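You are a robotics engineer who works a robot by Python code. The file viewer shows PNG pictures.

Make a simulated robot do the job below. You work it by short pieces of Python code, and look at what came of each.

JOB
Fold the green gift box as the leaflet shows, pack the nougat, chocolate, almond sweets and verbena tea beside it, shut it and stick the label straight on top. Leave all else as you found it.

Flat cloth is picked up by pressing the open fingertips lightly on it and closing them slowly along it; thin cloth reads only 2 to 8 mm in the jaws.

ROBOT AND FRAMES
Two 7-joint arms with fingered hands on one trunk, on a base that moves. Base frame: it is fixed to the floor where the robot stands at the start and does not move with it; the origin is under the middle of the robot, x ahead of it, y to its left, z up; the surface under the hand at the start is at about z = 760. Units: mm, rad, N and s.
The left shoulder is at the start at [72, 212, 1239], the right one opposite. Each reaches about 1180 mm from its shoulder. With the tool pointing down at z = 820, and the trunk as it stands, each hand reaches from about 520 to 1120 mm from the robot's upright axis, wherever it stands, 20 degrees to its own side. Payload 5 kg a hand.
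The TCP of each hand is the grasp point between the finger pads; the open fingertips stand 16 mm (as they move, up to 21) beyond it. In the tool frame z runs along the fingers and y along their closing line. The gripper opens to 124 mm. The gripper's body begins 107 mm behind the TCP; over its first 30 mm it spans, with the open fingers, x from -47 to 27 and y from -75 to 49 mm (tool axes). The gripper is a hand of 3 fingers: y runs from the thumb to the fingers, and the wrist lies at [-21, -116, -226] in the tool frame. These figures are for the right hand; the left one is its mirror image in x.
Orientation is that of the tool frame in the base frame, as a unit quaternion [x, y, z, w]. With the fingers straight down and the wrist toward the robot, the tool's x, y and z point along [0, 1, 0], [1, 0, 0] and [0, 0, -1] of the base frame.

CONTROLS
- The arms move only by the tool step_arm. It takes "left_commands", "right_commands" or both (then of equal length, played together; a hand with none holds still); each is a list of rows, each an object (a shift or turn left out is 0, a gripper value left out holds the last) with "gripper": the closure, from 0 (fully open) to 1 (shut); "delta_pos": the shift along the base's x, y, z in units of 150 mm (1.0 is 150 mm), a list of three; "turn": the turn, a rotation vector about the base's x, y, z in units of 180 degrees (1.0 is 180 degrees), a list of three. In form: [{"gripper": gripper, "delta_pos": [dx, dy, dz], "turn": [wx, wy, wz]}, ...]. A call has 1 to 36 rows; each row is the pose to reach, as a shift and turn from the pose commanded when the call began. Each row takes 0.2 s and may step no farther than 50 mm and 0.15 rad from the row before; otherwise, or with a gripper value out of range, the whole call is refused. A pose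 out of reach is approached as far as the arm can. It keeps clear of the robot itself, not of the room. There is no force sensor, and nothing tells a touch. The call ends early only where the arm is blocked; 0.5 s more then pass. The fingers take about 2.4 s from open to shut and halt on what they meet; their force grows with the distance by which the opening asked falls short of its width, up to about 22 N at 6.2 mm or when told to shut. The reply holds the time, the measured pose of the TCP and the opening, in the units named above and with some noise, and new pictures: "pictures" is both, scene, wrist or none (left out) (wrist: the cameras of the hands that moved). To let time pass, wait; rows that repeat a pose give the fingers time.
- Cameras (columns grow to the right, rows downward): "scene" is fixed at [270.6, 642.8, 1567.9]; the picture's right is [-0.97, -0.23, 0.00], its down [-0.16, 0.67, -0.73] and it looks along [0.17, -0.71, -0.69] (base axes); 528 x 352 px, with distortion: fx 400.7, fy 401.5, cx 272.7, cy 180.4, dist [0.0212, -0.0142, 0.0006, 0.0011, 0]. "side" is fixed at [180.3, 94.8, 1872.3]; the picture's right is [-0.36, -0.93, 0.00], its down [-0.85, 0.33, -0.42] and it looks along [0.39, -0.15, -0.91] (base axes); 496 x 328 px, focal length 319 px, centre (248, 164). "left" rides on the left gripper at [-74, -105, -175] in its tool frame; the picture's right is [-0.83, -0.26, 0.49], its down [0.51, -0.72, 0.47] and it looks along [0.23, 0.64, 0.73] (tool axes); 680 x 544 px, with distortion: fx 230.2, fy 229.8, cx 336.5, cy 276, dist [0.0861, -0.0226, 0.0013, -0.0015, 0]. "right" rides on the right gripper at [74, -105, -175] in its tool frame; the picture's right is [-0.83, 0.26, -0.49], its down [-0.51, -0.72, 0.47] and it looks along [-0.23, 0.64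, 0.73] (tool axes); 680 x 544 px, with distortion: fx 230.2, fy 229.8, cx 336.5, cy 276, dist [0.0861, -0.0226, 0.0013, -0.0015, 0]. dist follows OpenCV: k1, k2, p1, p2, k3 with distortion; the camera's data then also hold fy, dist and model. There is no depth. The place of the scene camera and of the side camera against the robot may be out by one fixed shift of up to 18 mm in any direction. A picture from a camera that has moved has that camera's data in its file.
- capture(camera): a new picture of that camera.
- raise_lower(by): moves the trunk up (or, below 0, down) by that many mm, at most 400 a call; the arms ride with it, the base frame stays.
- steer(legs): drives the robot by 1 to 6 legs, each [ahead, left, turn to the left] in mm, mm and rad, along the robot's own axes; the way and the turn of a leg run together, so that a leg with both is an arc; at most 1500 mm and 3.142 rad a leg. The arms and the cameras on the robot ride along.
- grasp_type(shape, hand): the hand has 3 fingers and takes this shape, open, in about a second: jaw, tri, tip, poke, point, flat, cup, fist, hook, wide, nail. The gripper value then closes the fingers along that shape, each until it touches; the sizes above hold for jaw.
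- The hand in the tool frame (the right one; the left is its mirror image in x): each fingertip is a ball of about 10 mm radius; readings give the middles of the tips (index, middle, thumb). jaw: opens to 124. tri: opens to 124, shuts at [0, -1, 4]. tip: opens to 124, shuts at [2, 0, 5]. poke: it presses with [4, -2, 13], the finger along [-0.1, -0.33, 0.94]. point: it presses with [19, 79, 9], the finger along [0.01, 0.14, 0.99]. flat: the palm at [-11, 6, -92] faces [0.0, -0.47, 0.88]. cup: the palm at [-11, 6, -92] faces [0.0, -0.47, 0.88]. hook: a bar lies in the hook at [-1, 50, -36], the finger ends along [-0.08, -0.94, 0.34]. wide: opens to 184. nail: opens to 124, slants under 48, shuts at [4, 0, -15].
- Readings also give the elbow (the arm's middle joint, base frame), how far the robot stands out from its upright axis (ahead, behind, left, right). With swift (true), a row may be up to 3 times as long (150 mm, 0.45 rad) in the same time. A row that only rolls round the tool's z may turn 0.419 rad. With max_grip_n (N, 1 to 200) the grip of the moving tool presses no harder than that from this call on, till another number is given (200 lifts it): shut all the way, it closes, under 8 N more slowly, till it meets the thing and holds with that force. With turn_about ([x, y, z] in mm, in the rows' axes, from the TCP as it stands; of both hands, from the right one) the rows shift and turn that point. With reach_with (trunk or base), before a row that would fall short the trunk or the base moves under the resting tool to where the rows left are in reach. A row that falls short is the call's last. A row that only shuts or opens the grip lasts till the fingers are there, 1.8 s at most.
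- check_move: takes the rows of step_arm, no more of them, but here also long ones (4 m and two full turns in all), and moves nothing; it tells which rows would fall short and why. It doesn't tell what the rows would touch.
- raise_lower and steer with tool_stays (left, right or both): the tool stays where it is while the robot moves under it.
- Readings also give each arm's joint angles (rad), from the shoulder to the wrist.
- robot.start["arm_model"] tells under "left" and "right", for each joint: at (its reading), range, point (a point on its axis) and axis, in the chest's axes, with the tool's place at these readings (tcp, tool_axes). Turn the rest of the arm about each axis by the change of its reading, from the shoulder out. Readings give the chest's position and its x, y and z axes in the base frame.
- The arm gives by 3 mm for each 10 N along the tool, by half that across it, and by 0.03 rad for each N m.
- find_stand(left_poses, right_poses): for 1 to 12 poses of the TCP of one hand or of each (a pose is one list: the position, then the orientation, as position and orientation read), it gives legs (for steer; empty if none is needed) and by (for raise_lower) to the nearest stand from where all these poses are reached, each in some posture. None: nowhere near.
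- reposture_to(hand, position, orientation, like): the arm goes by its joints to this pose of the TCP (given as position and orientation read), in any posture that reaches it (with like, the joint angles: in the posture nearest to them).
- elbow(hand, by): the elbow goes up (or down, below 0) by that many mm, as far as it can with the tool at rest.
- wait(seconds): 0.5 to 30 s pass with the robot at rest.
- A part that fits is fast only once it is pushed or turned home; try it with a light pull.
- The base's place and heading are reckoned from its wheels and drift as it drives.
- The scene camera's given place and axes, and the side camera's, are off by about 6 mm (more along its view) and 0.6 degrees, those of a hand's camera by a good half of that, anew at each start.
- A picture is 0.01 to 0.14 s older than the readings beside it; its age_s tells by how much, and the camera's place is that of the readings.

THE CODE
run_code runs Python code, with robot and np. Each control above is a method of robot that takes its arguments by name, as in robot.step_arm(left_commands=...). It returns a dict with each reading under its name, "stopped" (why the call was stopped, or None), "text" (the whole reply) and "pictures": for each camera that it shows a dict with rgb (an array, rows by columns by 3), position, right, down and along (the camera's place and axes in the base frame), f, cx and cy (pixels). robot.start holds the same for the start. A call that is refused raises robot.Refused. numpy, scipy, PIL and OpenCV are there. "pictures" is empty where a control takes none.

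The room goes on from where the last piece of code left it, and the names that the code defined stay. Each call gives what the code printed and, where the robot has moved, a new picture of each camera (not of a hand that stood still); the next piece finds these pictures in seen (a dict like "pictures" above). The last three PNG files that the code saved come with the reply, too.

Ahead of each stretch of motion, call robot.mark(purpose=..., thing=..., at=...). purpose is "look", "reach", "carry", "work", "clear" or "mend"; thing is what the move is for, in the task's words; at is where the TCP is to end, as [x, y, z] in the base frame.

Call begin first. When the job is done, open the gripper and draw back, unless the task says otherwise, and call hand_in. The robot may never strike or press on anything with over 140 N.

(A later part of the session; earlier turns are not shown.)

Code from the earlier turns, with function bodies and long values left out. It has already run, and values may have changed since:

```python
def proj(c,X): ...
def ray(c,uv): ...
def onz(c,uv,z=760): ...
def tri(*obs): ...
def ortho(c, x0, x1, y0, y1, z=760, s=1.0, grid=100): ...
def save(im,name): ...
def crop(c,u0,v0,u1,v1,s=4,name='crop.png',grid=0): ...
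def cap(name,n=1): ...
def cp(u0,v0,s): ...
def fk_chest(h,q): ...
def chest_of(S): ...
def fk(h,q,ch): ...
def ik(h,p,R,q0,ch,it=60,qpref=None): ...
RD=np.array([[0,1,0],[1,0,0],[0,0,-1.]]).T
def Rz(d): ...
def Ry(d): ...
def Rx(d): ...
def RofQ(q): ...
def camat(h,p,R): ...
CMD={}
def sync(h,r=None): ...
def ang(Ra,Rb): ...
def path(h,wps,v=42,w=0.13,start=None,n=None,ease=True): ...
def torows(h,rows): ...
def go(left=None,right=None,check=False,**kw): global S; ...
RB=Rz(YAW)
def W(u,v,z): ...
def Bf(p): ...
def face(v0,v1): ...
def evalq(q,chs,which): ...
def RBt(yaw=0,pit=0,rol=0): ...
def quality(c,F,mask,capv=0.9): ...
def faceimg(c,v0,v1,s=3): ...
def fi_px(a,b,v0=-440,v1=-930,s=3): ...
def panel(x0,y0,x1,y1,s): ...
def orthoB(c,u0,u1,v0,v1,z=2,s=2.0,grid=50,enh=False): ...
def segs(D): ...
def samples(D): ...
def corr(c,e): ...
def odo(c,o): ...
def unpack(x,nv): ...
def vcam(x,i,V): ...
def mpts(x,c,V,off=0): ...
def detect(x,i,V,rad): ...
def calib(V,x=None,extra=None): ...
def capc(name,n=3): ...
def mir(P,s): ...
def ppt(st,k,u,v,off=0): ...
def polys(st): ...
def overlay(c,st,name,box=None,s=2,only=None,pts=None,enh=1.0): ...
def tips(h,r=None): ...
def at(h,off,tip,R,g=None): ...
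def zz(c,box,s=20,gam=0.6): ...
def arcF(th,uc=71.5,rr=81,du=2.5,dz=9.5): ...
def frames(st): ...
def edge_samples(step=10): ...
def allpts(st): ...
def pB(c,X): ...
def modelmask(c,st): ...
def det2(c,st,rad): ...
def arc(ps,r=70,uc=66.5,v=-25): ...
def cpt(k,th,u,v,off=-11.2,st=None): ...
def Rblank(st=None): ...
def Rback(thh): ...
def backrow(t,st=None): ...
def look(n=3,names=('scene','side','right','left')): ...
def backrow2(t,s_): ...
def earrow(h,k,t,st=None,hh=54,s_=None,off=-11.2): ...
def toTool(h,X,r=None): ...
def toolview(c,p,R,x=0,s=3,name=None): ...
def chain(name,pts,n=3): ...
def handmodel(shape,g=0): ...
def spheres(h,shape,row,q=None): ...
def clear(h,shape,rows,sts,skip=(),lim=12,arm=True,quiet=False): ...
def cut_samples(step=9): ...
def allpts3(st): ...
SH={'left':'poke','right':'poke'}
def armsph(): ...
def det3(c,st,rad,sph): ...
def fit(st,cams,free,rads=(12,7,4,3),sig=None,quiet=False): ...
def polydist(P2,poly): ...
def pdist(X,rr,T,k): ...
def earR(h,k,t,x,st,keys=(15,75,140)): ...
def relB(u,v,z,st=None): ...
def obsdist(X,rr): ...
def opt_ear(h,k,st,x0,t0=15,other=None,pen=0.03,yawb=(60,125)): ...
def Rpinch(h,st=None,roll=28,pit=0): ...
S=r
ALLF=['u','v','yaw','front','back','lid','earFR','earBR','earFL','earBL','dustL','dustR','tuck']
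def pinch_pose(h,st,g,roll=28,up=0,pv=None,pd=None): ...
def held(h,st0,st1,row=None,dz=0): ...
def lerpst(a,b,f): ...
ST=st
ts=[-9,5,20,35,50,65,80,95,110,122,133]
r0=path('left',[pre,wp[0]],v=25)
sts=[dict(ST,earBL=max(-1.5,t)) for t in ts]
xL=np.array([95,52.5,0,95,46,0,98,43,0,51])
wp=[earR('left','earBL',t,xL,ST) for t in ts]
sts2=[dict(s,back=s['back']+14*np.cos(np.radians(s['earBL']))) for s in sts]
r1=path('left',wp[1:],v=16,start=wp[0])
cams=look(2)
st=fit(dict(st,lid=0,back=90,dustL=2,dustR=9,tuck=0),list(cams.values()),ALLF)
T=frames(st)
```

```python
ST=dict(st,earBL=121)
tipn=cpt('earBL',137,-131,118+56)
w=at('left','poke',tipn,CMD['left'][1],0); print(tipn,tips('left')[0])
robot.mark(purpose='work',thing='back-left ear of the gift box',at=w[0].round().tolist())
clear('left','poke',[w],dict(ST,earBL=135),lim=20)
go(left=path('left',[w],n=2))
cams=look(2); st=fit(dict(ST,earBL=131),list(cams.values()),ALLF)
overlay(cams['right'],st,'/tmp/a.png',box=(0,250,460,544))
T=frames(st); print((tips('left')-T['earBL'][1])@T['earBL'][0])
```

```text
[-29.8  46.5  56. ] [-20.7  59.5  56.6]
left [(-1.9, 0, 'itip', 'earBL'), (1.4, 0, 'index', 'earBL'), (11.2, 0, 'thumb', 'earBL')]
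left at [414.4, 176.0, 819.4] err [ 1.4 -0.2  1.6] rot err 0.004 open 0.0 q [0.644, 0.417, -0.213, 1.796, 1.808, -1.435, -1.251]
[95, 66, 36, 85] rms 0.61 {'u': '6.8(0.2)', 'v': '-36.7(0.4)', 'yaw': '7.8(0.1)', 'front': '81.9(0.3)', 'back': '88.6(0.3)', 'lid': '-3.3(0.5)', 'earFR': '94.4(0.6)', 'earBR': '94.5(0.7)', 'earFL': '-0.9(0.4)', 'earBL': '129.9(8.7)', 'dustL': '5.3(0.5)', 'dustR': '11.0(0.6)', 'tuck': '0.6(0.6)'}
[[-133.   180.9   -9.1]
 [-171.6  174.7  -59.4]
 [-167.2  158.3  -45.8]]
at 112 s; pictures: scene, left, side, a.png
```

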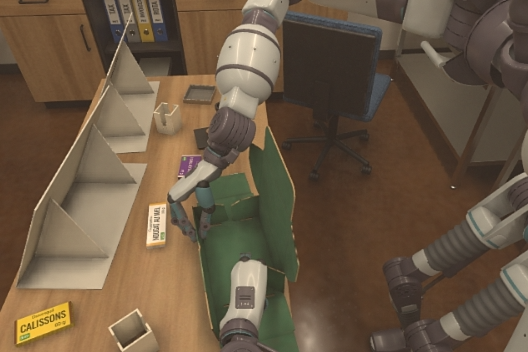

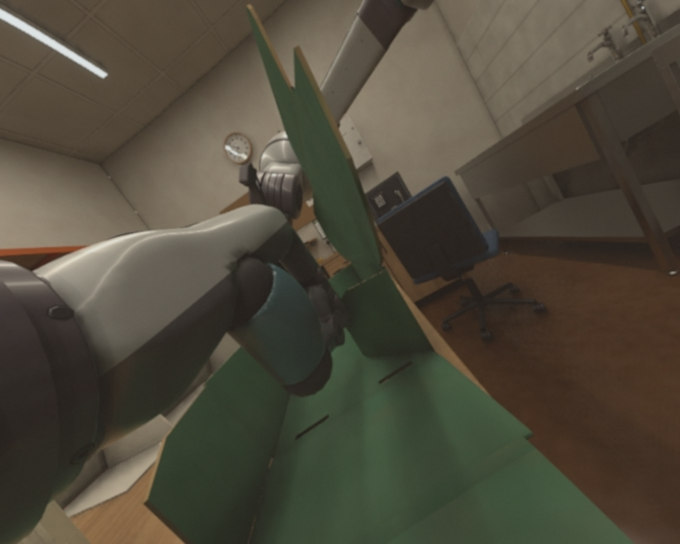

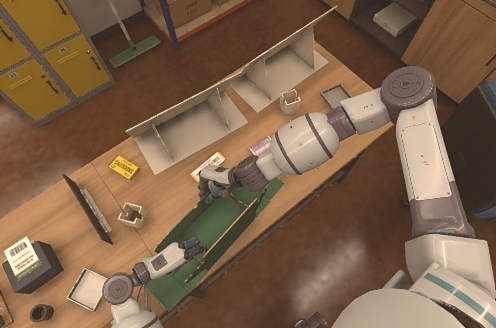

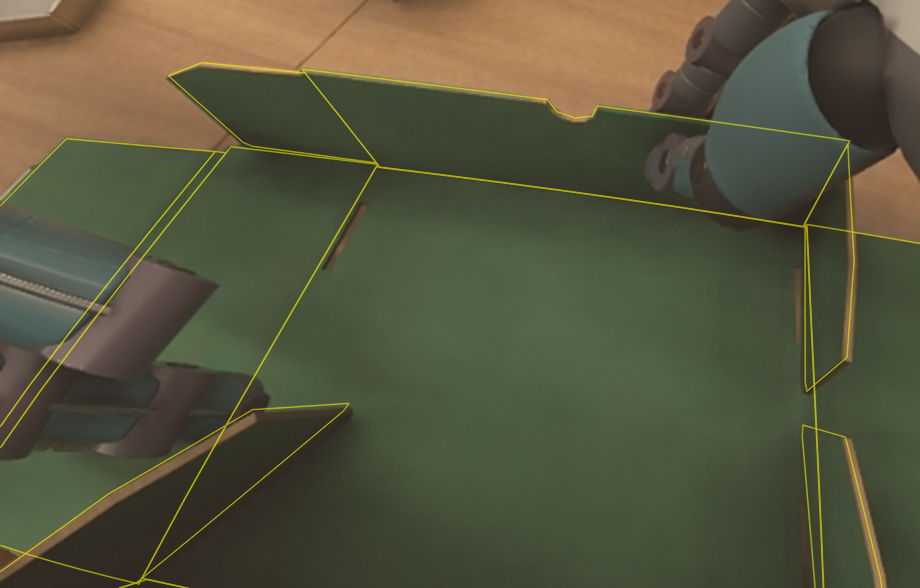

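```python
ST=dict(st,earBL=131)
STa=dict(ST,u=12,v=-33,yaw=4,front=84,back=92,earBL=95)
xF=np.array([95,40,0,95,40,0,95,40,-2,56])
Rf=earR('left','earFL',-8,xF,STa)[1]
wp=[at('left','poke',(-8,85,57),CMD['left'][1],0),at('left','poke',(20,150,58),Rf,0),at('left','poke',(62,192,58),Rf,0),at('left','poke',(112,192,58),Rf,0)]
rL=path('left',wp,v=36)
for s in (dict(STa,earBL=125),dict(ST,back=92,earBL=125)): clear('left','poke',rL,s,lim=25,skip=[('*','earBL')])
p,R,g=CMD['right']
rR=path('right',[(p+[0,0,-2.5],Rz(-3)@R,g)],n=len(rL))
go(left=rL,right=rR,check=True)
ts=[-9,5,20,35,50,65,80,95,110,122,133]
wq=[earR('left','earFL',t,xF,STa) for t in ts]
_=clear('left','poke',wq,[dict(STa,earFL=max(0,t)) for t in ts],lim=25)
```

```text
left [(23.2, 6, 'itip', 'earFL')]
left [(17.8, 5, 'itip', 'earFL')]
every row is in reach
left fingertips at the last pose, as now bent (base frame): [[496.0, 354.0, 820.0], [497.0, 403.0, 862.0], [479.0, 392.0, 856.0]]
right fingertips at the last pose, as now bent (base frame): [[571.0, 116.0, 818.0], [580.0, 93.0, 805.0], [559.0, 101.0, 816.0]]
left [(0.0, 1, 'itip', 'earFL'), (1.4, 1, 'index', 'earFL'), (4.8, 1, 'thumb', 'earFL'), (7.8, 10, 'middle', 'earFL'), (18.4, 9, 'thumb', 'earBL'), (18.9, 8, 'itip', 'earBL'), (20.6, 10, 'middle', 'front'), (24.8, 8, 'index', 'earBL')]
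at 112 s; pictures: scene, side
```

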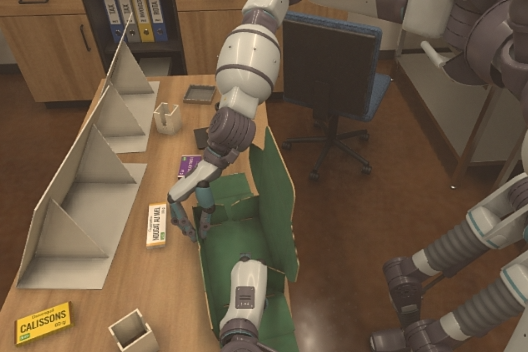

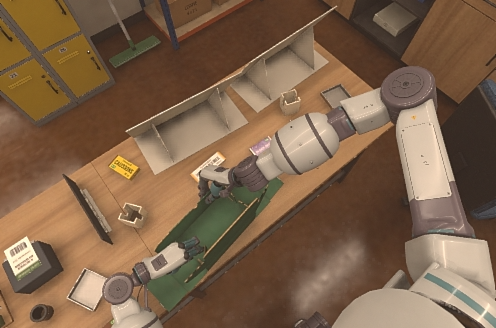

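```python
robot.mark(purpose='reach',thing='front-left ear of the gift box',at=wp[-1][0].round().tolist())
go(left=rL,right=rR)
cams=look(2); st=fit(STa,list(cams.values()),ALLF); st=fit(st,list(cams.values()),ALLF)
overlay(cams['right'],st,'/tmp/a.png',box=(0,200,460,544)); overlay(cams['left'],st,'/tmp/b.png')
```

```text
left at [496.3, 362.4, 820.6] err [-0.5  1.2  0.6] rot err 0.002 open 0.0 q [0.902, 0.49, -0.154, 1.375, 1.861, -1.588, -1.384]
right at [571.0, 103.2, 821.2] err [ 0.4 -0.3  3.7] rot err 0.008 open 0.1 q [2.04, 0.848, -2.082, 2.03, 0.565, -0.66, 1.974]
[101, 83, 43, 112] rms 0.70 {'u': '6.0(0.2)', 'v': '-36.8(0.4)', 'yaw': '7.9(0.1)', 'front': '80.8(0.3)', 'back': '88.6(0.4)', 'lid': '-4.3(0.6)', 'earFR': '94.2(0.5)', 'earBR': '94.3(0.6)', 'earFL': '-0.3(0.3)', 'earBL': '86.6(0.7)', 'dustL': '5.5(1.0)', 'dustR': '10.5(0.7)', 'tuck': '-0.0(0.9)'}
[105, 87, 43, 113] rms 0.69 {'u': '6.0(0.2)', 'v': '-36.7(0.4)', 'yaw': '7.9(0.1)', 'front': '80.8(0.3)', 'back': '88.7(0.4)', 'lid': '-4.4(0.6)', 'earFR': '94.1(0.5)', 'earBR': '94.2(0.6)', 'earFL': '-0.3(0.3)', 'earBL': '86.6(0.7)', 'dustL': '3.1(0.7)', 'dustR': '10.3(0.7)', 'tuck': '-0.3(0.9)'}
at 114 s; pictures: scene, left, side, a.png, b.png
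```

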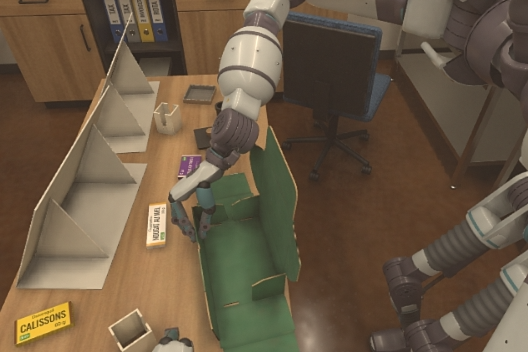

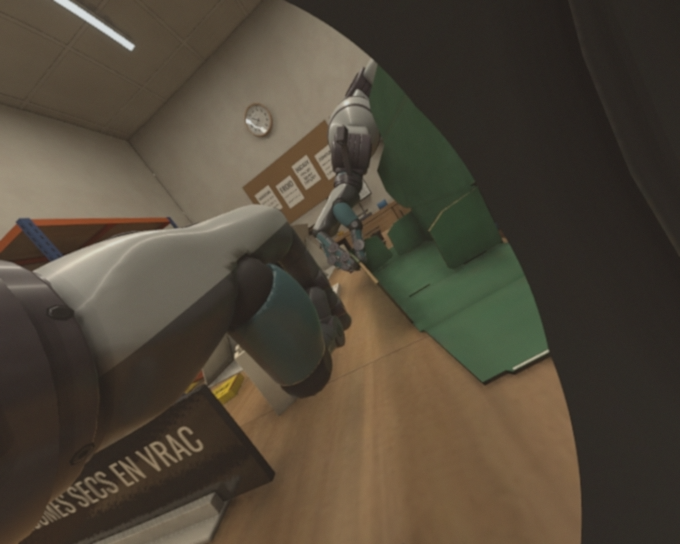

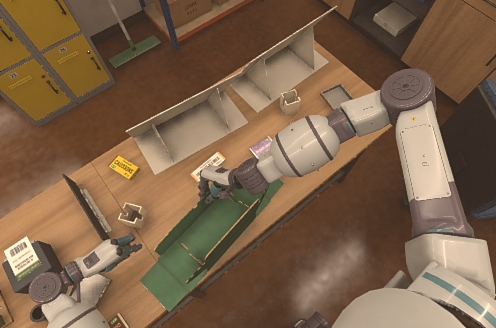

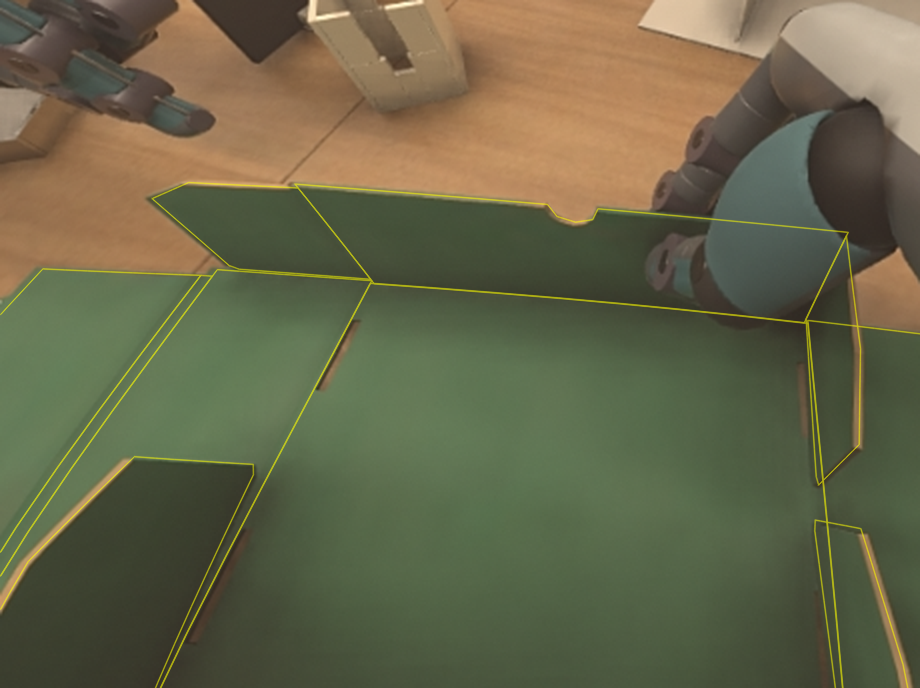

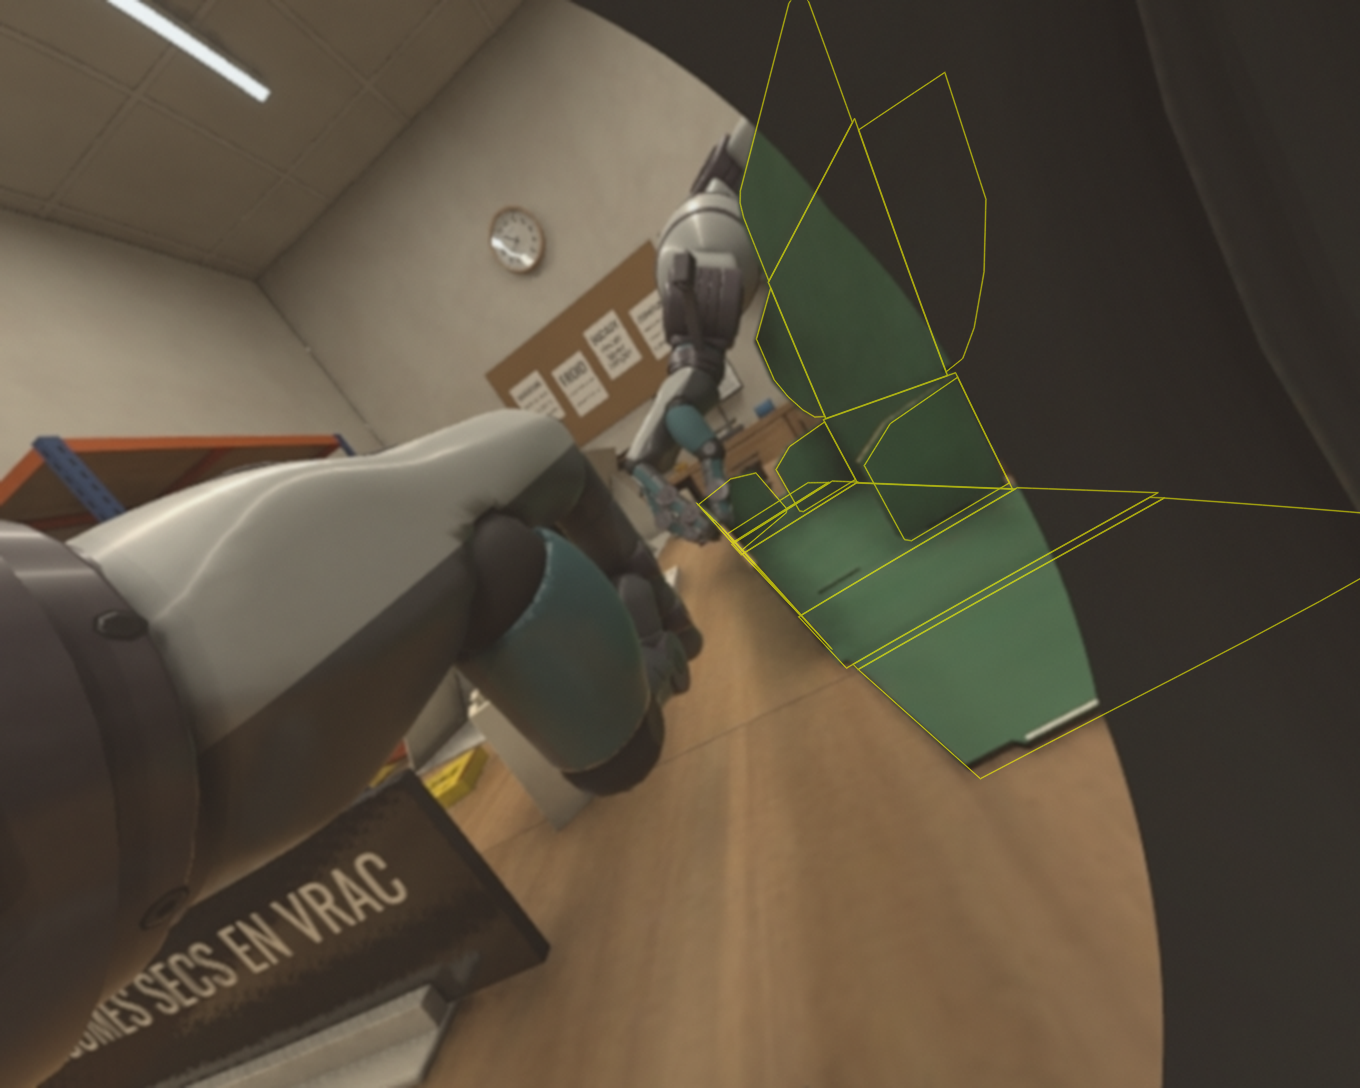

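```python
ST=st
xF=np.array([100,40,0,100,40,0,100,40,-2,54])
ts=[-6,8,22,36,50,64,78]
wq=[earR('left','earFL',t,xF,ST) for t in ts]
rL=path('left',wq[:1],v=30)+path('left',wq[1:],v=16,start=wq[0])
clear('left','poke',wq,[dict(ST,earFL=max(0,t)) for t in ts],lim=20)
clear('left','poke',rL[:2],ST,lim=20)
robot.mark(purpose='work',thing='front-left ear of the gift box',at=wq[-1][0].round().tolist())
go(left=rL)
cams=look(2); st=fit(dict(ST,earFL=75),list(cams.values()),ALLF,rads=(16,12,7,4)); st=fit(st,list(cams.values()),ALLF)
overlay(cams['right'],st,'/tmp/a.png',box=(0,200,460,544)); overlay(cams['left'],st,'/tmp/b.png')
T=frames(st); print((tips('left')-T['earFL'][1])@T['earFL'][0])
```

```text
left [(-0.4, 1, 'index', 'earFL'), (0.0, 5, 'itip', 'earFL'), (5.0, 0, 'thumb', 'earFL'), (20.0, 6, 'middle', 'earFL')]
left [(3.4, 1, 'index', 'earFL'), (4.8, 1, 'thumb', 'earFL'), (6.2, 1, 'itip', 'earFL')]
left at [439.0, 249.3, 825.0] err [ 1.  -0.5 -0. ] rot err 0.002 open 0.0 q [0.712, 0.475, -0.169, 1.714, 1.82, -1.457, -1.253]
[89, 69, 23, 108] rms 0.62 {'u': '6.2(0.2)', 'v': '-37.1(0.4)', 'yaw': '8.1(0.1)', 'front': '81.8(0.4)', 'back': '87.6(0.4)', 'lid': '-3.2(0.5)', 'earFR': '94.2(0.6)', 'earBR': '94.8(0.7)', 'earFL': '77.0(0.9)', 'earBL': '86.6(0.7)', 'dustL': '5.7(0.4)', 'dustR': '10.5(0.7)', 'tuck': '-0.6(0.6)'}
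[87, 69, 20, 100] rms 0.57 {'u': '6.2(0.2)', 'v': '-36.5(0.4)', 'yaw': '8.1(0.1)', 'front': '81.7(0.4)', 'back': '87.7(0.4)', 'lid': '-3.3(0.5)', 'earFR': '93.7(0.7)', 'earBR': '94.2(0.7)', 'earFL': '77.8(1.0)', 'earBL': '87.2(0.7)', 'dustL': '5.8(0.4)', 'dustR': '10.5(0.7)', 'tuck': '-0.6(0.6)'}
[[129.8 175.  -11.2]
 [177.6 164.7 -52.7]
 [169.1 183.2 -47.8]]
at 116 s; pictures: scene, left, side, a.png, b.png
```

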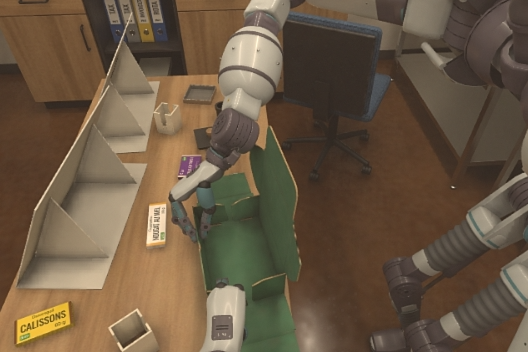

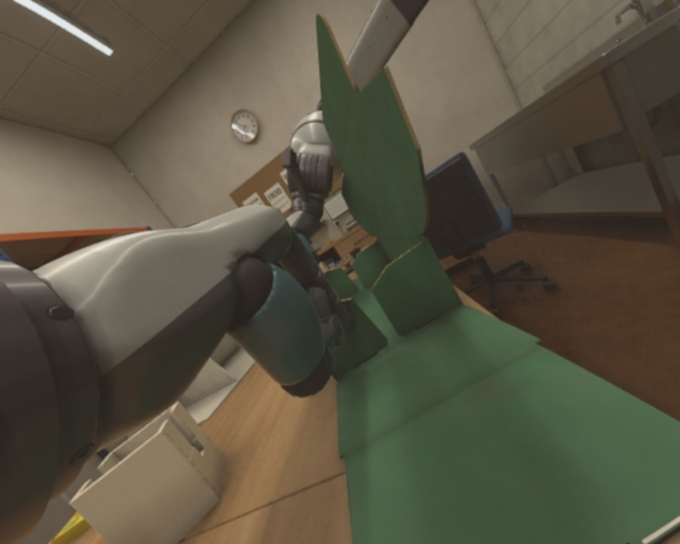

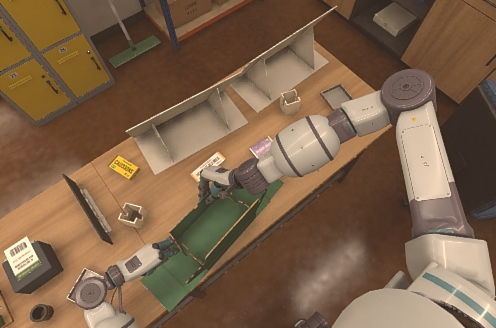

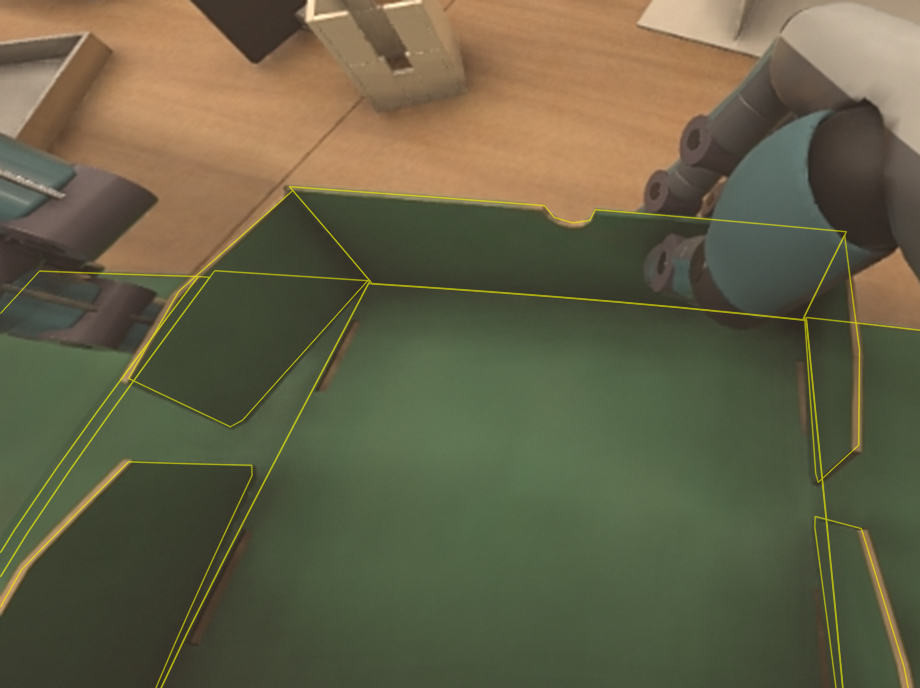

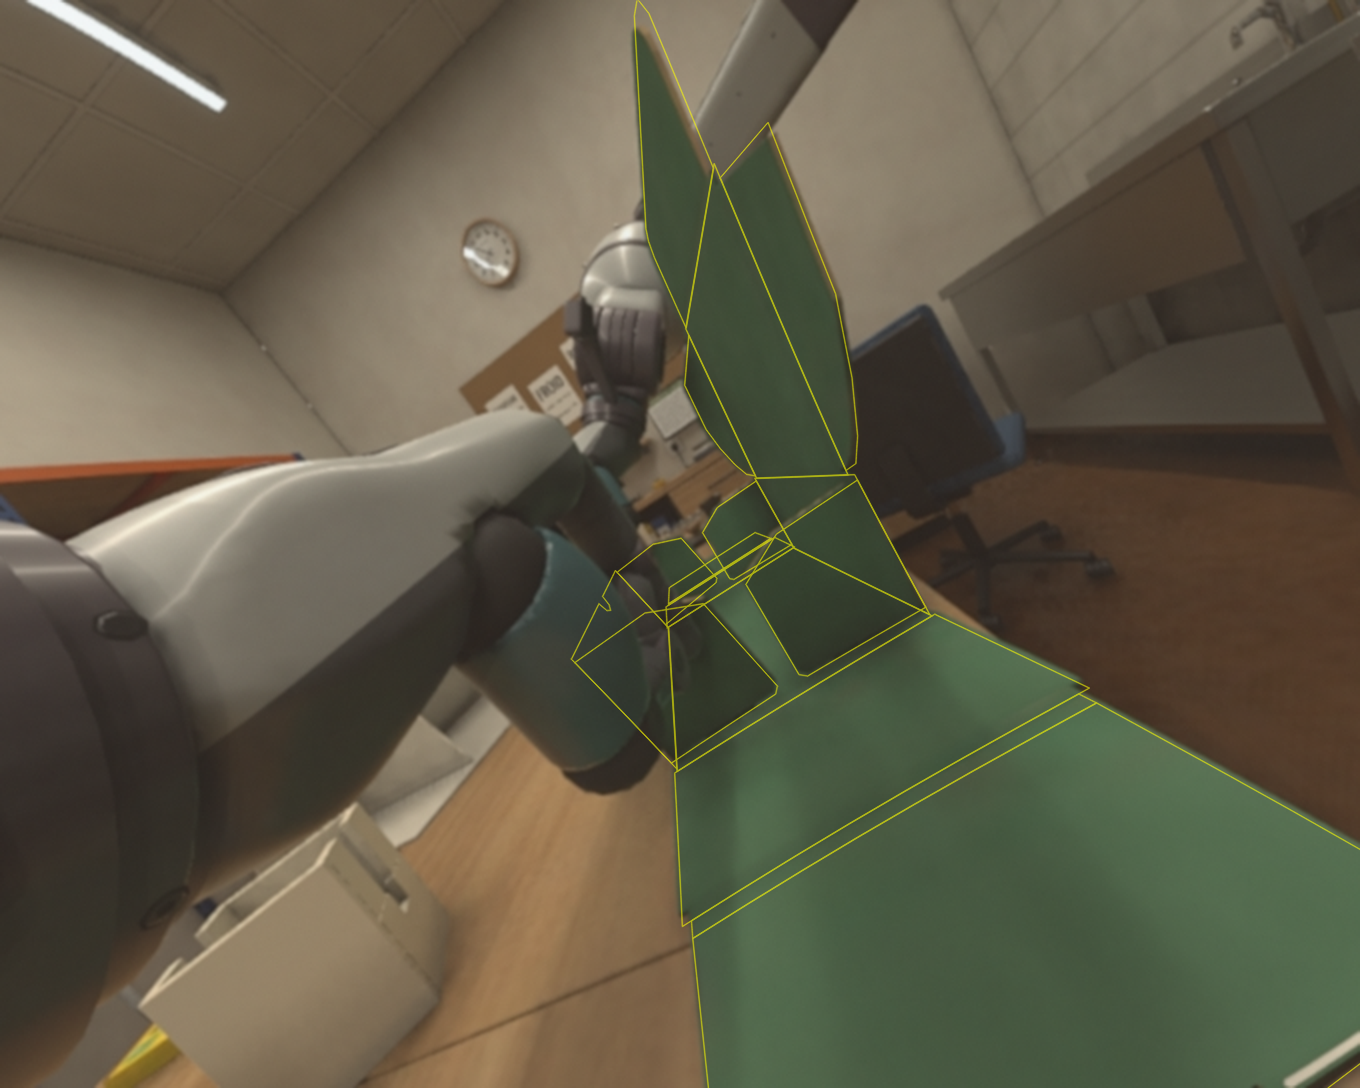

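```python
ST=st
ts=[92,106,118,128,137]
xF=np.array([100,40,0,100,40,0,96,40,-2,54])
wq=[earR('left','earFL',t,xF,ST) for t in ts]
clear('left','poke',wq,[dict(ST,earFL=max(0,t)) for t in ts],lim=20)
robot.mark(purpose='work',thing='front-left ear of the gift box',at=wq[-1][0].round().tolist())
go(left=path('left',wq,v=16))
cams=look(2); st=fit(dict(ST,earFL=135),list(cams.values()),ALLF)
overlay(cams['right'],st,'/tmp/a.png',box=(0,200,460,544))
T=frames(st); print((tips('left')-T['earFL'][1])@T['earFL'][0])
```

```text
left [(0.0, 0, 'itip', 'earFL'), (5.2, 0, 'index', 'earFL'), (6.0, 4, 'middle', 'earFL'), (19.1, 4, 'middle', 'front'), (19.8, 2, 'thumb', 'earBL')]
left at [469.5, 206.8, 823.8] err [-0.1 -0.1  0.8] rot err 0.005 open 0.0 q [0.702, 0.415, -0.202, 1.761, 1.712, -1.333, -1.208]
[80, 67, 17, 87] rms 0.57 {'u': '6.6(0.2)', 'v': '-36.4(0.4)', 'yaw': '8.0(0.1)', 'front': '81.2(0.4)', 'back': '88.2(0.4)', 'lid': '-4.1(0.5)', 'earFR': '93.6(0.7)', 'earBR': '94.5(0.7)', 'earFL': '135.8(0.7)', 'earBL': '87.9(0.7)', 'dustL': '5.5(0.6)', 'dustR': '10.5(0.7)', 'tuck': '-0.1(0.7)'}
[[130.4 171.2 -11.5]
 [176.6 133.  -31.6]
 [167.3 148.8 -43. ]]
at 118 s; pictures: scene, left, side, a.png
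```

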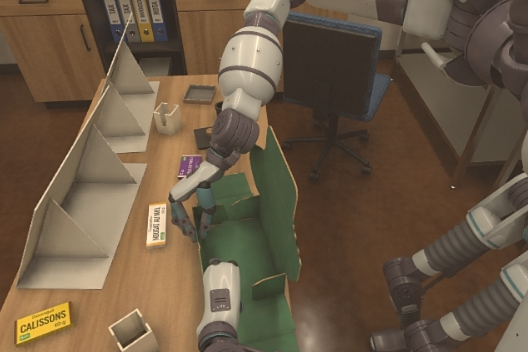

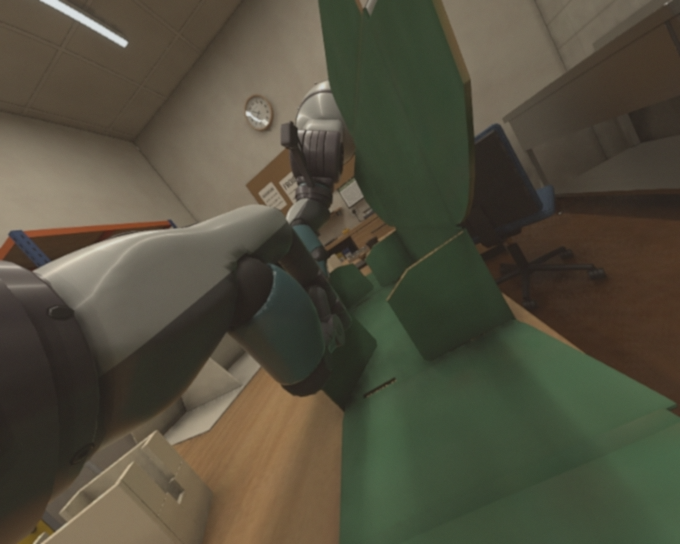

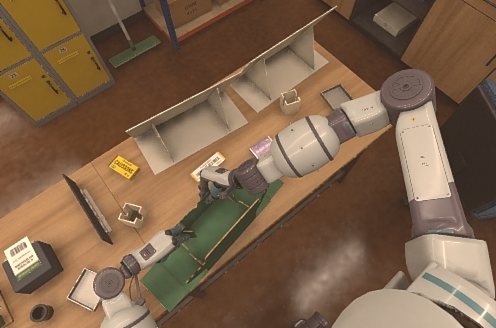

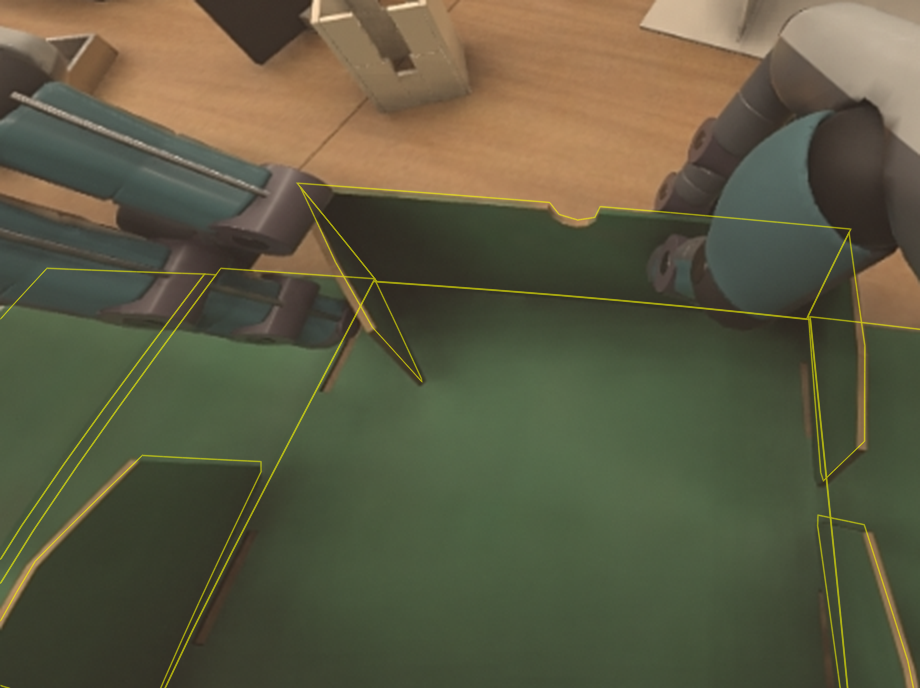

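```python
ST=st
def jaw_off(who,g):
    b=4*g*(1-g)
    return (0,-72+61*g,2+2*g+5*b) if who=='t' else (-4,71.5-61.5*g,4.7+6*b)
def sidest(h,st,th,ph):
    s='L' if h=='left' else 'R'; return dict(st,**{'side'+s:th,'top'+s:ph/2,'in'+s:ph/2})
def sidepose(h,st,u0,th,ph,d,who,tilt,g,yaw=90,gap=0,roll=0):
    sg=1 if h=='left' else -1; s='L' if h=='left' else 'R'
    P=ppt(sidest(h,st,th,ph),'in'+s,u0,sg*(205+d),-(11.2+gap))
    R=RB@Rz(st['yaw'])@Rz(-sg*yaw)@Ry(-tilt)@Rx(-sg*roll)@RD
    return at(h,jaw_off(who,g),P,R,g)
STp=dict(ST,u=14,v=-50,yaw=1,front=85,earFL=92)
KA=[(35,12,10,76,'t',40,.7),(35,28,25,72,'t',40,.68),(33,45,31,68,'t',40,.62),(30,62,36,64,'t',40,.6),(27,80,41,60,'t',40,.6),(24,90,48,56,'t',40,.62)]
KB=[(20,90,55,76,'f',32,.97),(16,90,70,73,'f',18,.7),(12,90,90,70,'f',14,.45),(8,90,115,66,'f',14,.4),(4,90,140,62,'f',10,.55),(0,90,162,59,'f',4,.75),(0,90,178,57,'f',0,.93)]
rows=[sidepose('left',STp,*k) for k in KA+KB]; sts=[sidest('left',STp,k[1],k[2]) for k in KA+KB]
for r,s,k in zip(rows,sts,KA+KB):
    b=clear('left','jaw',[r],s,lim=14,quiet=True); print(k,Bf(r[0]).round(),sorted([(d,*kk) for kk,(d,i) in b.items()]))
q=np.array(S['left_joint angles'])
for r in rows:
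    q,ep,er,pts=ik('left',r[0],r[1],q,chest_of(S),it=10); print(q.round(2),round(ep,1),Bf(pts[3]).round())
_=go(left=rows,check=True)
```

```text
(35, 12, 10, 76, 't', 40, 0.7) [ 44. 211.  62.] [(-2.9, 'ttip', 'inL'), (-0.9, 'thumb', 'inL')]
(35, 28, 25, 72, 't', 40, 0.68) [ 45. 180. 117.] [(-0.7, 'ttip', 'inL'), (4.1, 'thumb', 'inL')]
(33, 45, 31, 68, 't', 40, 0.62) [ 44. 137. 153.] [(1.1, 'ttip', 'inL'), (8.9, 'thumb', 'inL')]
(30, 62, 36, 64, 't', 40, 0.6) [ 42.  91. 170.] [(2.6, 'ttip', 'inL')]
(27, 80, 41, 60, 't', 40, 0.6) [ 39.  42. 171.] [(3.6, 'ttip', 'inL')]
(24, 90, 48, 56, 't', 40, 0.62) [ 37.  15. 160.] [(3.8, 'ttip', 'inL')]
(20, 90, 55, 76, 'f', 32, 0.97) [ 29.  27. 138.] [(0.4, 'mtip', 'inL'), (0.5, 'itip', 'inL'), (1.8, 'ttip', 'inL'), (7.4, 'middle', 'inL')]
(16, 90, 70, 73, 'f', 18, 0.7) [ 25.  35. 123.] [(4.8, 'mtip', 'inL'), (5.1, 'itip', 'inL'), (7.4, 'ttip', 'inL'), (11.1, 'ttip', 'topL'), (11.9, 'middle', 'inL')]
(12, 90, 90, 70, 'f', 14, 0.45) [20. 44. 98.] [(4.3, 'ttip', 'sideL'), (4.3, 'ttip', 'topL'), (5.6, 'mtip', 'inL'), (6.0, 'itip', 'inL'), (8.6, 'ttip', 'inL'), (12.3, 'thumb', 'sideL'), (12.3, 'thumb', 'topL'), (12.9, 'middle', 'inL'), (13.2, 'ttip', 'earFL'), (13.8, 'thumb', 'inL')]
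(8, 90, 115, 66, 'f', 14, 0.4) [16. 51. 69.] [(4.5, 'mtip', 'inL'), (4.6, 'itip', 'inL'), (10.5, 'middle', 'inL')]
(4, 90, 140, 62, 'f', 10, 0.55) [12. 57. 51.] [(2.9, 'itip', 'inL'), (3.1, 'mtip', 'inL'), (7.4, 'middle', 'inL'), (11.9, 'ttip', 'earBL'), (12.0, 'ttip', 'sideL')]
(0, 90, 162, 59, 'f', 4, 0.75) [ 8. 62. 42.] [(1.0, 'itip', 'inL'), (1.2, 'mtip', 'inL'), (4.2, 'middle', 'inL'), (5.2, 'ttip', 'earBL'), (5.9, 'ttip', 'sideL'), (9.3, 'thumb', 'earBL'), (9.9, 'thumb', 'sideL'), (10.3, 'index', 'inL'), (12.9, 'ttip', 'earFL')]
(0, 90, 178, 57, 'f', 0, 0.93) [ 8. 65. 36.] [(-2.3, 'ttip', 'earBL'), (-1.7, 'ttip', 'sideL'), (0.1, 'itip', 'inL'), (0.1, 'mtip', 'inL'), (2.2, 'middle', 'inL'), (2.9, 'thumb', 'earBL'), (3.5, 'thumb', 'sideL'), (3.6, 'mtip', 'earFL'), (5.4, 'middle', 'earFL'), (6.1, 'ttip', 'inL'), (6.2, 'ttip', 'earFL'), (6.3, 'index', 'inL'), (7.9, 'itip', 'sideL'), (8.0, 'mtip', 'sideL'), (8.3, 'itip', 'earBL'), (9.8, 'middle', 'sideL'), (10.7, 'thumb', 'inL'), (11.1, 'thumb', 'earFL'), (12.3, 'itip', 'earFL'), (13.4, 'index', 'sideL'), (13.8, 'index', 'earBL'), (13.9, 'thumb', 'topL')]
[ 0.7  0.6 -0.1  1.6  1.9 -1.5 -1.3] 0.0 [-376.  462.   92.]
[ 0.8  0.6 -0.1  1.7  1.9 -1.5 -1.2] 0.0 [-362.  461.   96.]
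[ 0.8  0.5 -0.1  1.8  1.9 -1.4 -1.1] 0.0 [-346.  450.   96.]
[ 0.8  0.5 -0.2  1.8  1.8 -1.4 -1. ] 0.0 [-333.  433.   91.]
[ 0.8  0.5 -0.2  1.9  1.7 -1.3 -1. ] 0.0 [-322.  410.   84.]
[ 0.8  0.4 -0.3  1.9  1.7 -1.3 -1. ] 0.0 [-322.  396.   77.]
[ 0.8  0.5 -0.3  1.9  1.6 -1.3 -0.9] 0.0 [-321.  416.   88.]
[ 0.9  0.5 -0.4  1.9  1.5 -1.4 -0.8] 0.0 [-292.  435.  114.]
[ 0.9  0.5 -0.5  1.9  1.4 -1.4 -0.8] 0.0 [-297.  442.  115.]
[ 0.9  0.6 -0.5  1.9  1.4 -1.4 -0.8] 0.0 [-314.  446.  108.]
[ 0.9  0.6 -0.5  1.9  1.4 -1.4 -0.8] 0.0 [-314.  449.  111.]
[ 0.9  0.6 -0.6  1.9  1.3 -1.4 -0.8] 0.0 [-304.  451.  117.]
[ 0.9  0.6 -0.6  1.9  1.2 -1.5 -0.7] 0.0 [-296.  450.  121.]
every row is in reach
left fingertips at the last pose, as now bent (base frame): [[437.0, 199.0, 792.0], [451.0, 210.0, 853.0], [431.0, 203.0, 846.0]]
at 118 s; pictures: scene, side
```

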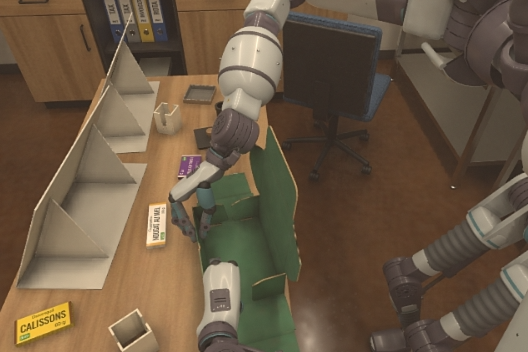

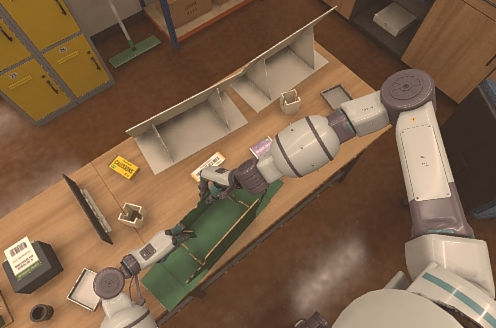

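```python
Rt=RBt(-89,-40)
wp=[at('left','poke',relB(28,135,60),Rt,0),(W(42,200,95),Rt,0),(W(52,245,112),Rt,0)]
rL=path('left',wp,v=40)
clear('left','poke',rL,dict(ST,earFL=125),lim=22,skip=[('*','earFL')]); clear('left','jaw',rL[-1:],dict(ST,earFL=90),lim=40)
robot.mark(purpose='clear',thing='front-left ear of the gift box',at=wp[-1][0].round().tolist())
go(left=rL)
S=robot.grasp_type(shape='jaw',hand='left'); SH['left']='jaw'; print(S['stopped'],S['left_position'],CMD['left'][0],S['left_fingertips'],S['right_position'],S['right_opening'])
cams=look(2); st=fit(dict(ST,earFL=92),list(cams.values()),ALLF)
overlay(cams['right'],st,'/tmp/a.png',box=(0,200,460,544)); overlay(cams['left'],st,'/tmp/b.png')
```

```text
left [(21.0, 0, 'thumb', 'earBL')]
left []
left at [421.3, 387.7, 870.2] err [ 1.4  1.5 -1.8] rot err 0.005 open 0.0 q [0.763, 0.604, -0.035, 1.6, 1.948, -1.576, -1.269]
None [421.4, 387.6, 870.1] [419.9 386.2 872. ] [[-8.2, 68.5, 5.0], [14.7, 68.3, 6.1], [-0.8, -67.2, 4.1]] [570.4, 104.7, 820.9] 0.1
[105, 85, 27, 115] rms 0.56 {'u': '6.5(0.2)', 'v': '-36.9(0.3)', 'yaw': '8.1(0.1)', 'front': '81.8(0.3)', 'back': '87.7(0.4)', 'lid': '-3.8(0.6)', 'earFR': '93.7(0.6)', 'earBR': '94.3(0.7)', 'earFL': '89.4(0.6)', 'earBL': '87.1(0.6)', 'dustL': '6.3(0.5)', 'dustR': '11.2(0.7)', 'tuck': '1.3(0.9)'}
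at 121 s; pictures: scene, left, side, a.png, b.png
```

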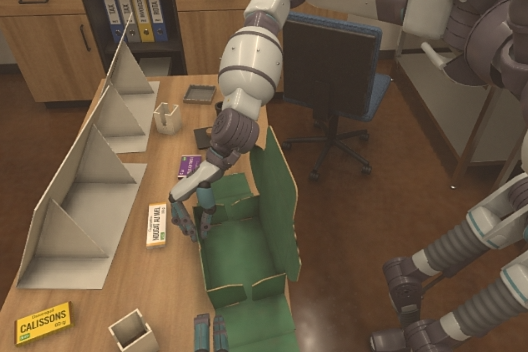

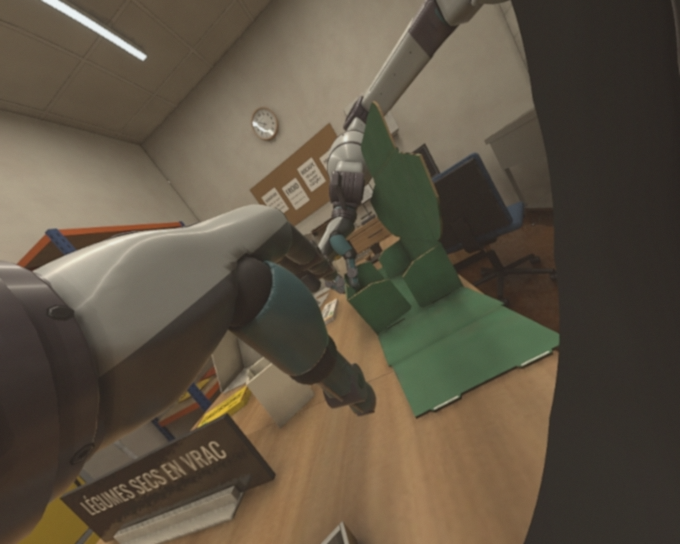

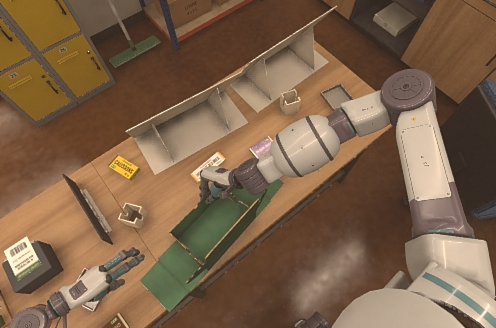

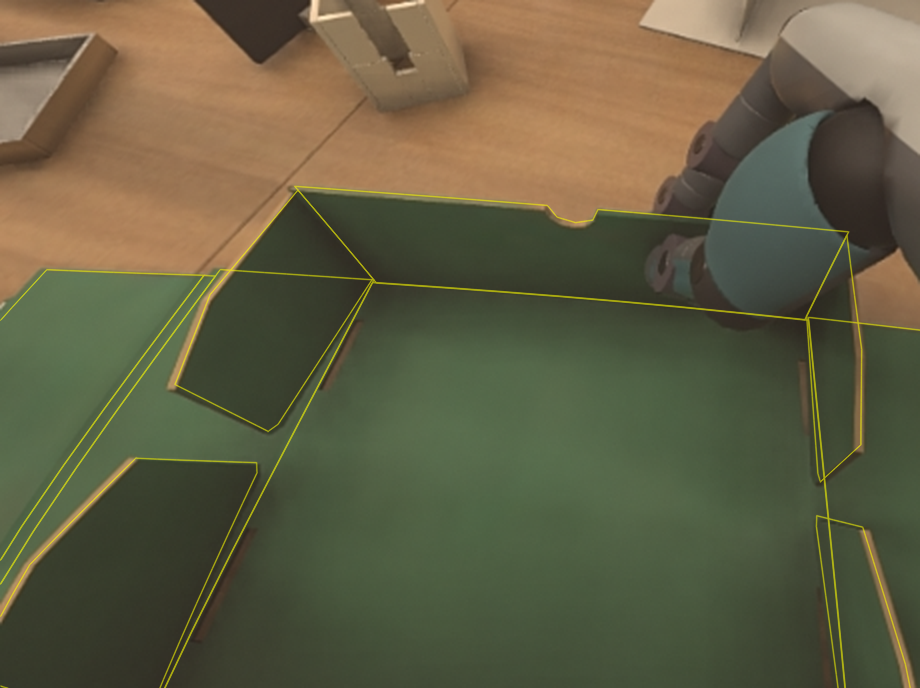

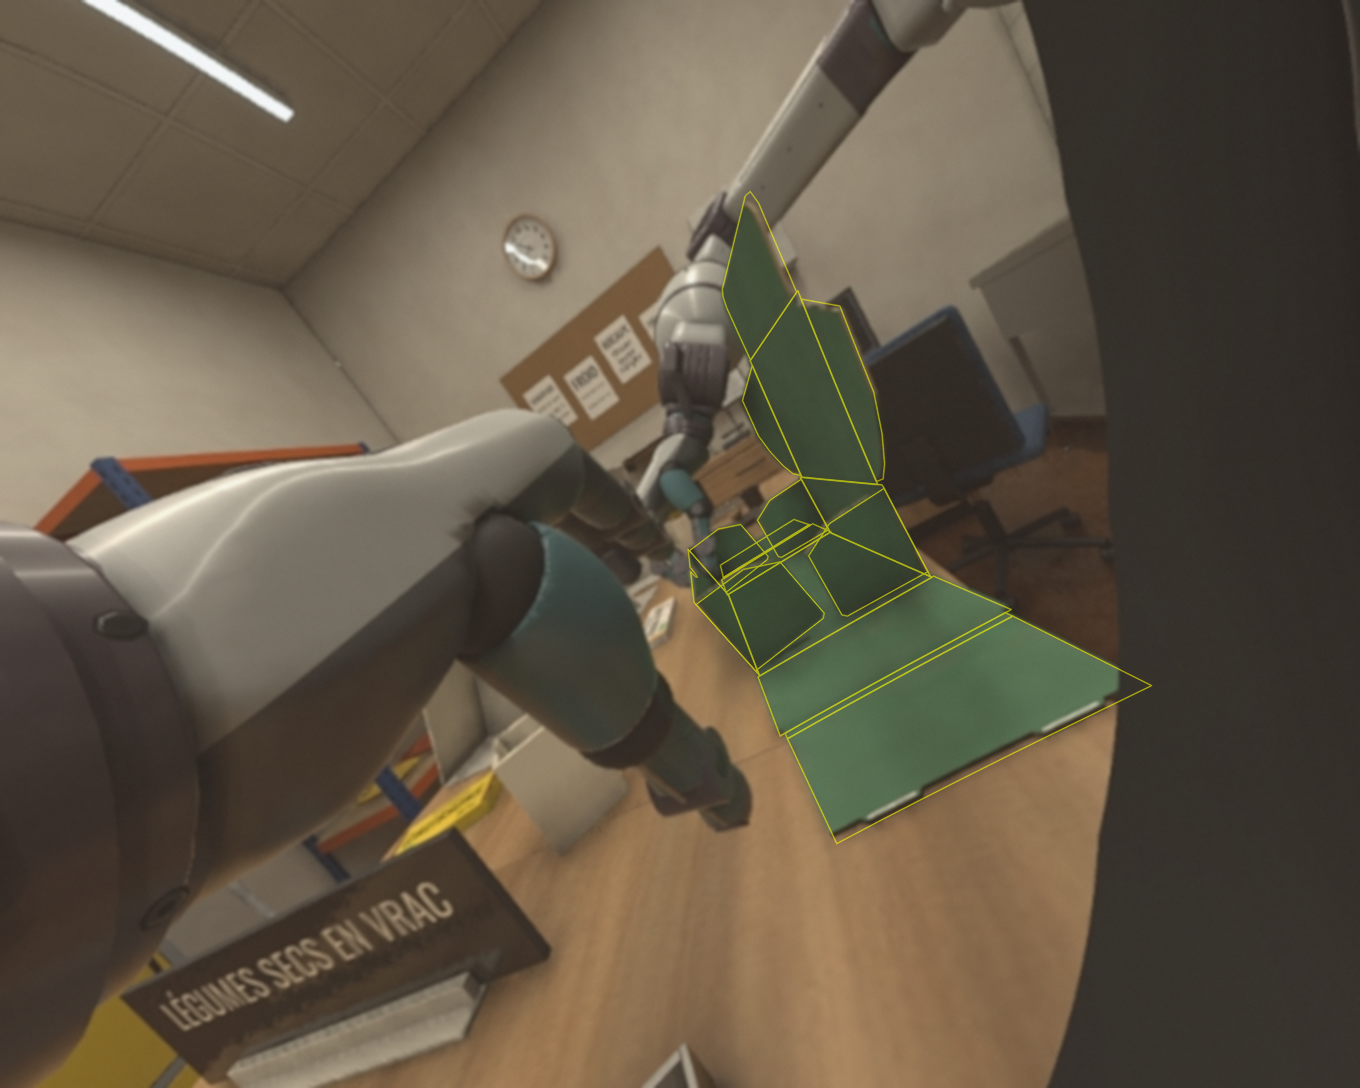

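```python
ST=st
RHOLD=[x.copy() if hasattr(x,'copy') else x for x in CMD['right']]
p,R,g=CMD['right']
RxB=lambda a: RB@Rx(a)@RB.T
up=(p+RB@np.array([0,-18,33.]),RxB(4)@R,g)
rR=path('right',[(p+[0,0,7],R,g),up],n=8)
Lpre=at('left',jaw_off('t',.7),(48,276,26),RBt(-89,-40),.7)
rL=path('left',[Lpre],n=8)
clear('left','jaw',rL,dict(ST,u=14,v=-45,yaw=2,pitch=9,roll=4,z=20),lim=25)
robot.mark(purpose='work',thing='gift box, tipped to get under its left side panel',at=up[0].round().tolist())
go(left=rL,right=rR); print(S['left_fingertips'],S['right_fingertips'])
cams=look(2)
FL=ALLF+['pitch','roll','z','sideL','sideR']
st=fit(dict(ST,u=12,v=-52,yaw=2,pitch=9,roll=4,z=20,front=80,back=85,sideL=-2,sideR=2),list(cams.values()),FL,rads=(20,14,9,5)); st=fit(st,list(cams.values()),FL)
overlay(cams['right'],st,'/tmp/a.png',box=(0,200,680,544)); overlay(cams['left'],st,'/tmp/b.png'); overlay(cams['scene'],st,'/tmp/c.png',box=(130,100,350,352),s=4)
```

```text
left [(3.5, 7, 'mtip', 'inL'), (7.3, 7, 'itip', 'inL'), (9.5, 7, 'middle', 'inL'), (18.2, 7, 'ttip', 'table')]
left at [412.8, 397.4, 812.0] err [ 0.9 -0.2  1.3] rot err 0.005 open 36.1 q [0.723, 0.585, -0.04, 1.508, 1.925, -1.595, -1.393]
right at [577.3, 86.8, 849.6] err [ 0.6  0.2 -0.9] rot err 0.004 open 0.1 q [2.079, 0.918, -2.087, 2.051, 0.621, -0.579, 1.946]
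[[-9.8, 27.8, 5.1], [15.8, 27.8, 4.2], [-0.5, -30.7, 3.5]] [[3.8, 3.1, 4.6], [-14.9, 6.6, 4.1], [0.4, -13.2, 3.4]]
[134, 108, 46, 127] rms 0.70 {'u': '18.3(0.2)', 'v': '-46.6(0.3)', 'yaw': '3.3(0.1)', 'front': '77.5(0.4)', 'back': '87.3(0.4)', 'lid': '-3.6(0.5)', 'earFR': '93.1(0.7)', 'earBR': '93.5(0.6)', 'earFL': '89.0(0.7)', 'earBL': '86.6(0.7)', 'dustL': '6.8(0.5)', 'dustR': '11.9(0.6)', 'tuck': '4.0(0.6)', 'pitch': '10.9(0.2)', 'roll': '-0.0(0.1)', 'z': '12.1(0.3)', 'sideL': '0.9(0.2)', 'sideR': '2.0(0.4)'}
[133, 102, 43, 118] rms 0.64 {'u': '18.3(0.2)', 'v': '-46.6(0.3)', 'yaw': '3.2(0.1)', 'front': '77.4(0.4)', 'back': '87.2(0.4)', 'lid': '-4.6(0.5)', 'earFR': '93.2(0.7)', 'earBR': '93.4(0.7)', 'earFL': '89.0(0.6)', 'earBL': '86.8(0.7)', 'dustL': '8.0(0.5)', 'dustR': '13.6(0.6)', 'tuck': '7.6(0.6)', 'pitch': '10.9(0.2)', 'roll': '0.1(0.1)', 'z': '12.1(0.3)', 'sideL': '0.7(0.2)', 'sideR': '2.0(0.4)'}
at 124 s; pictures: scene, right, left, side, a.png, b.png, c.png
```

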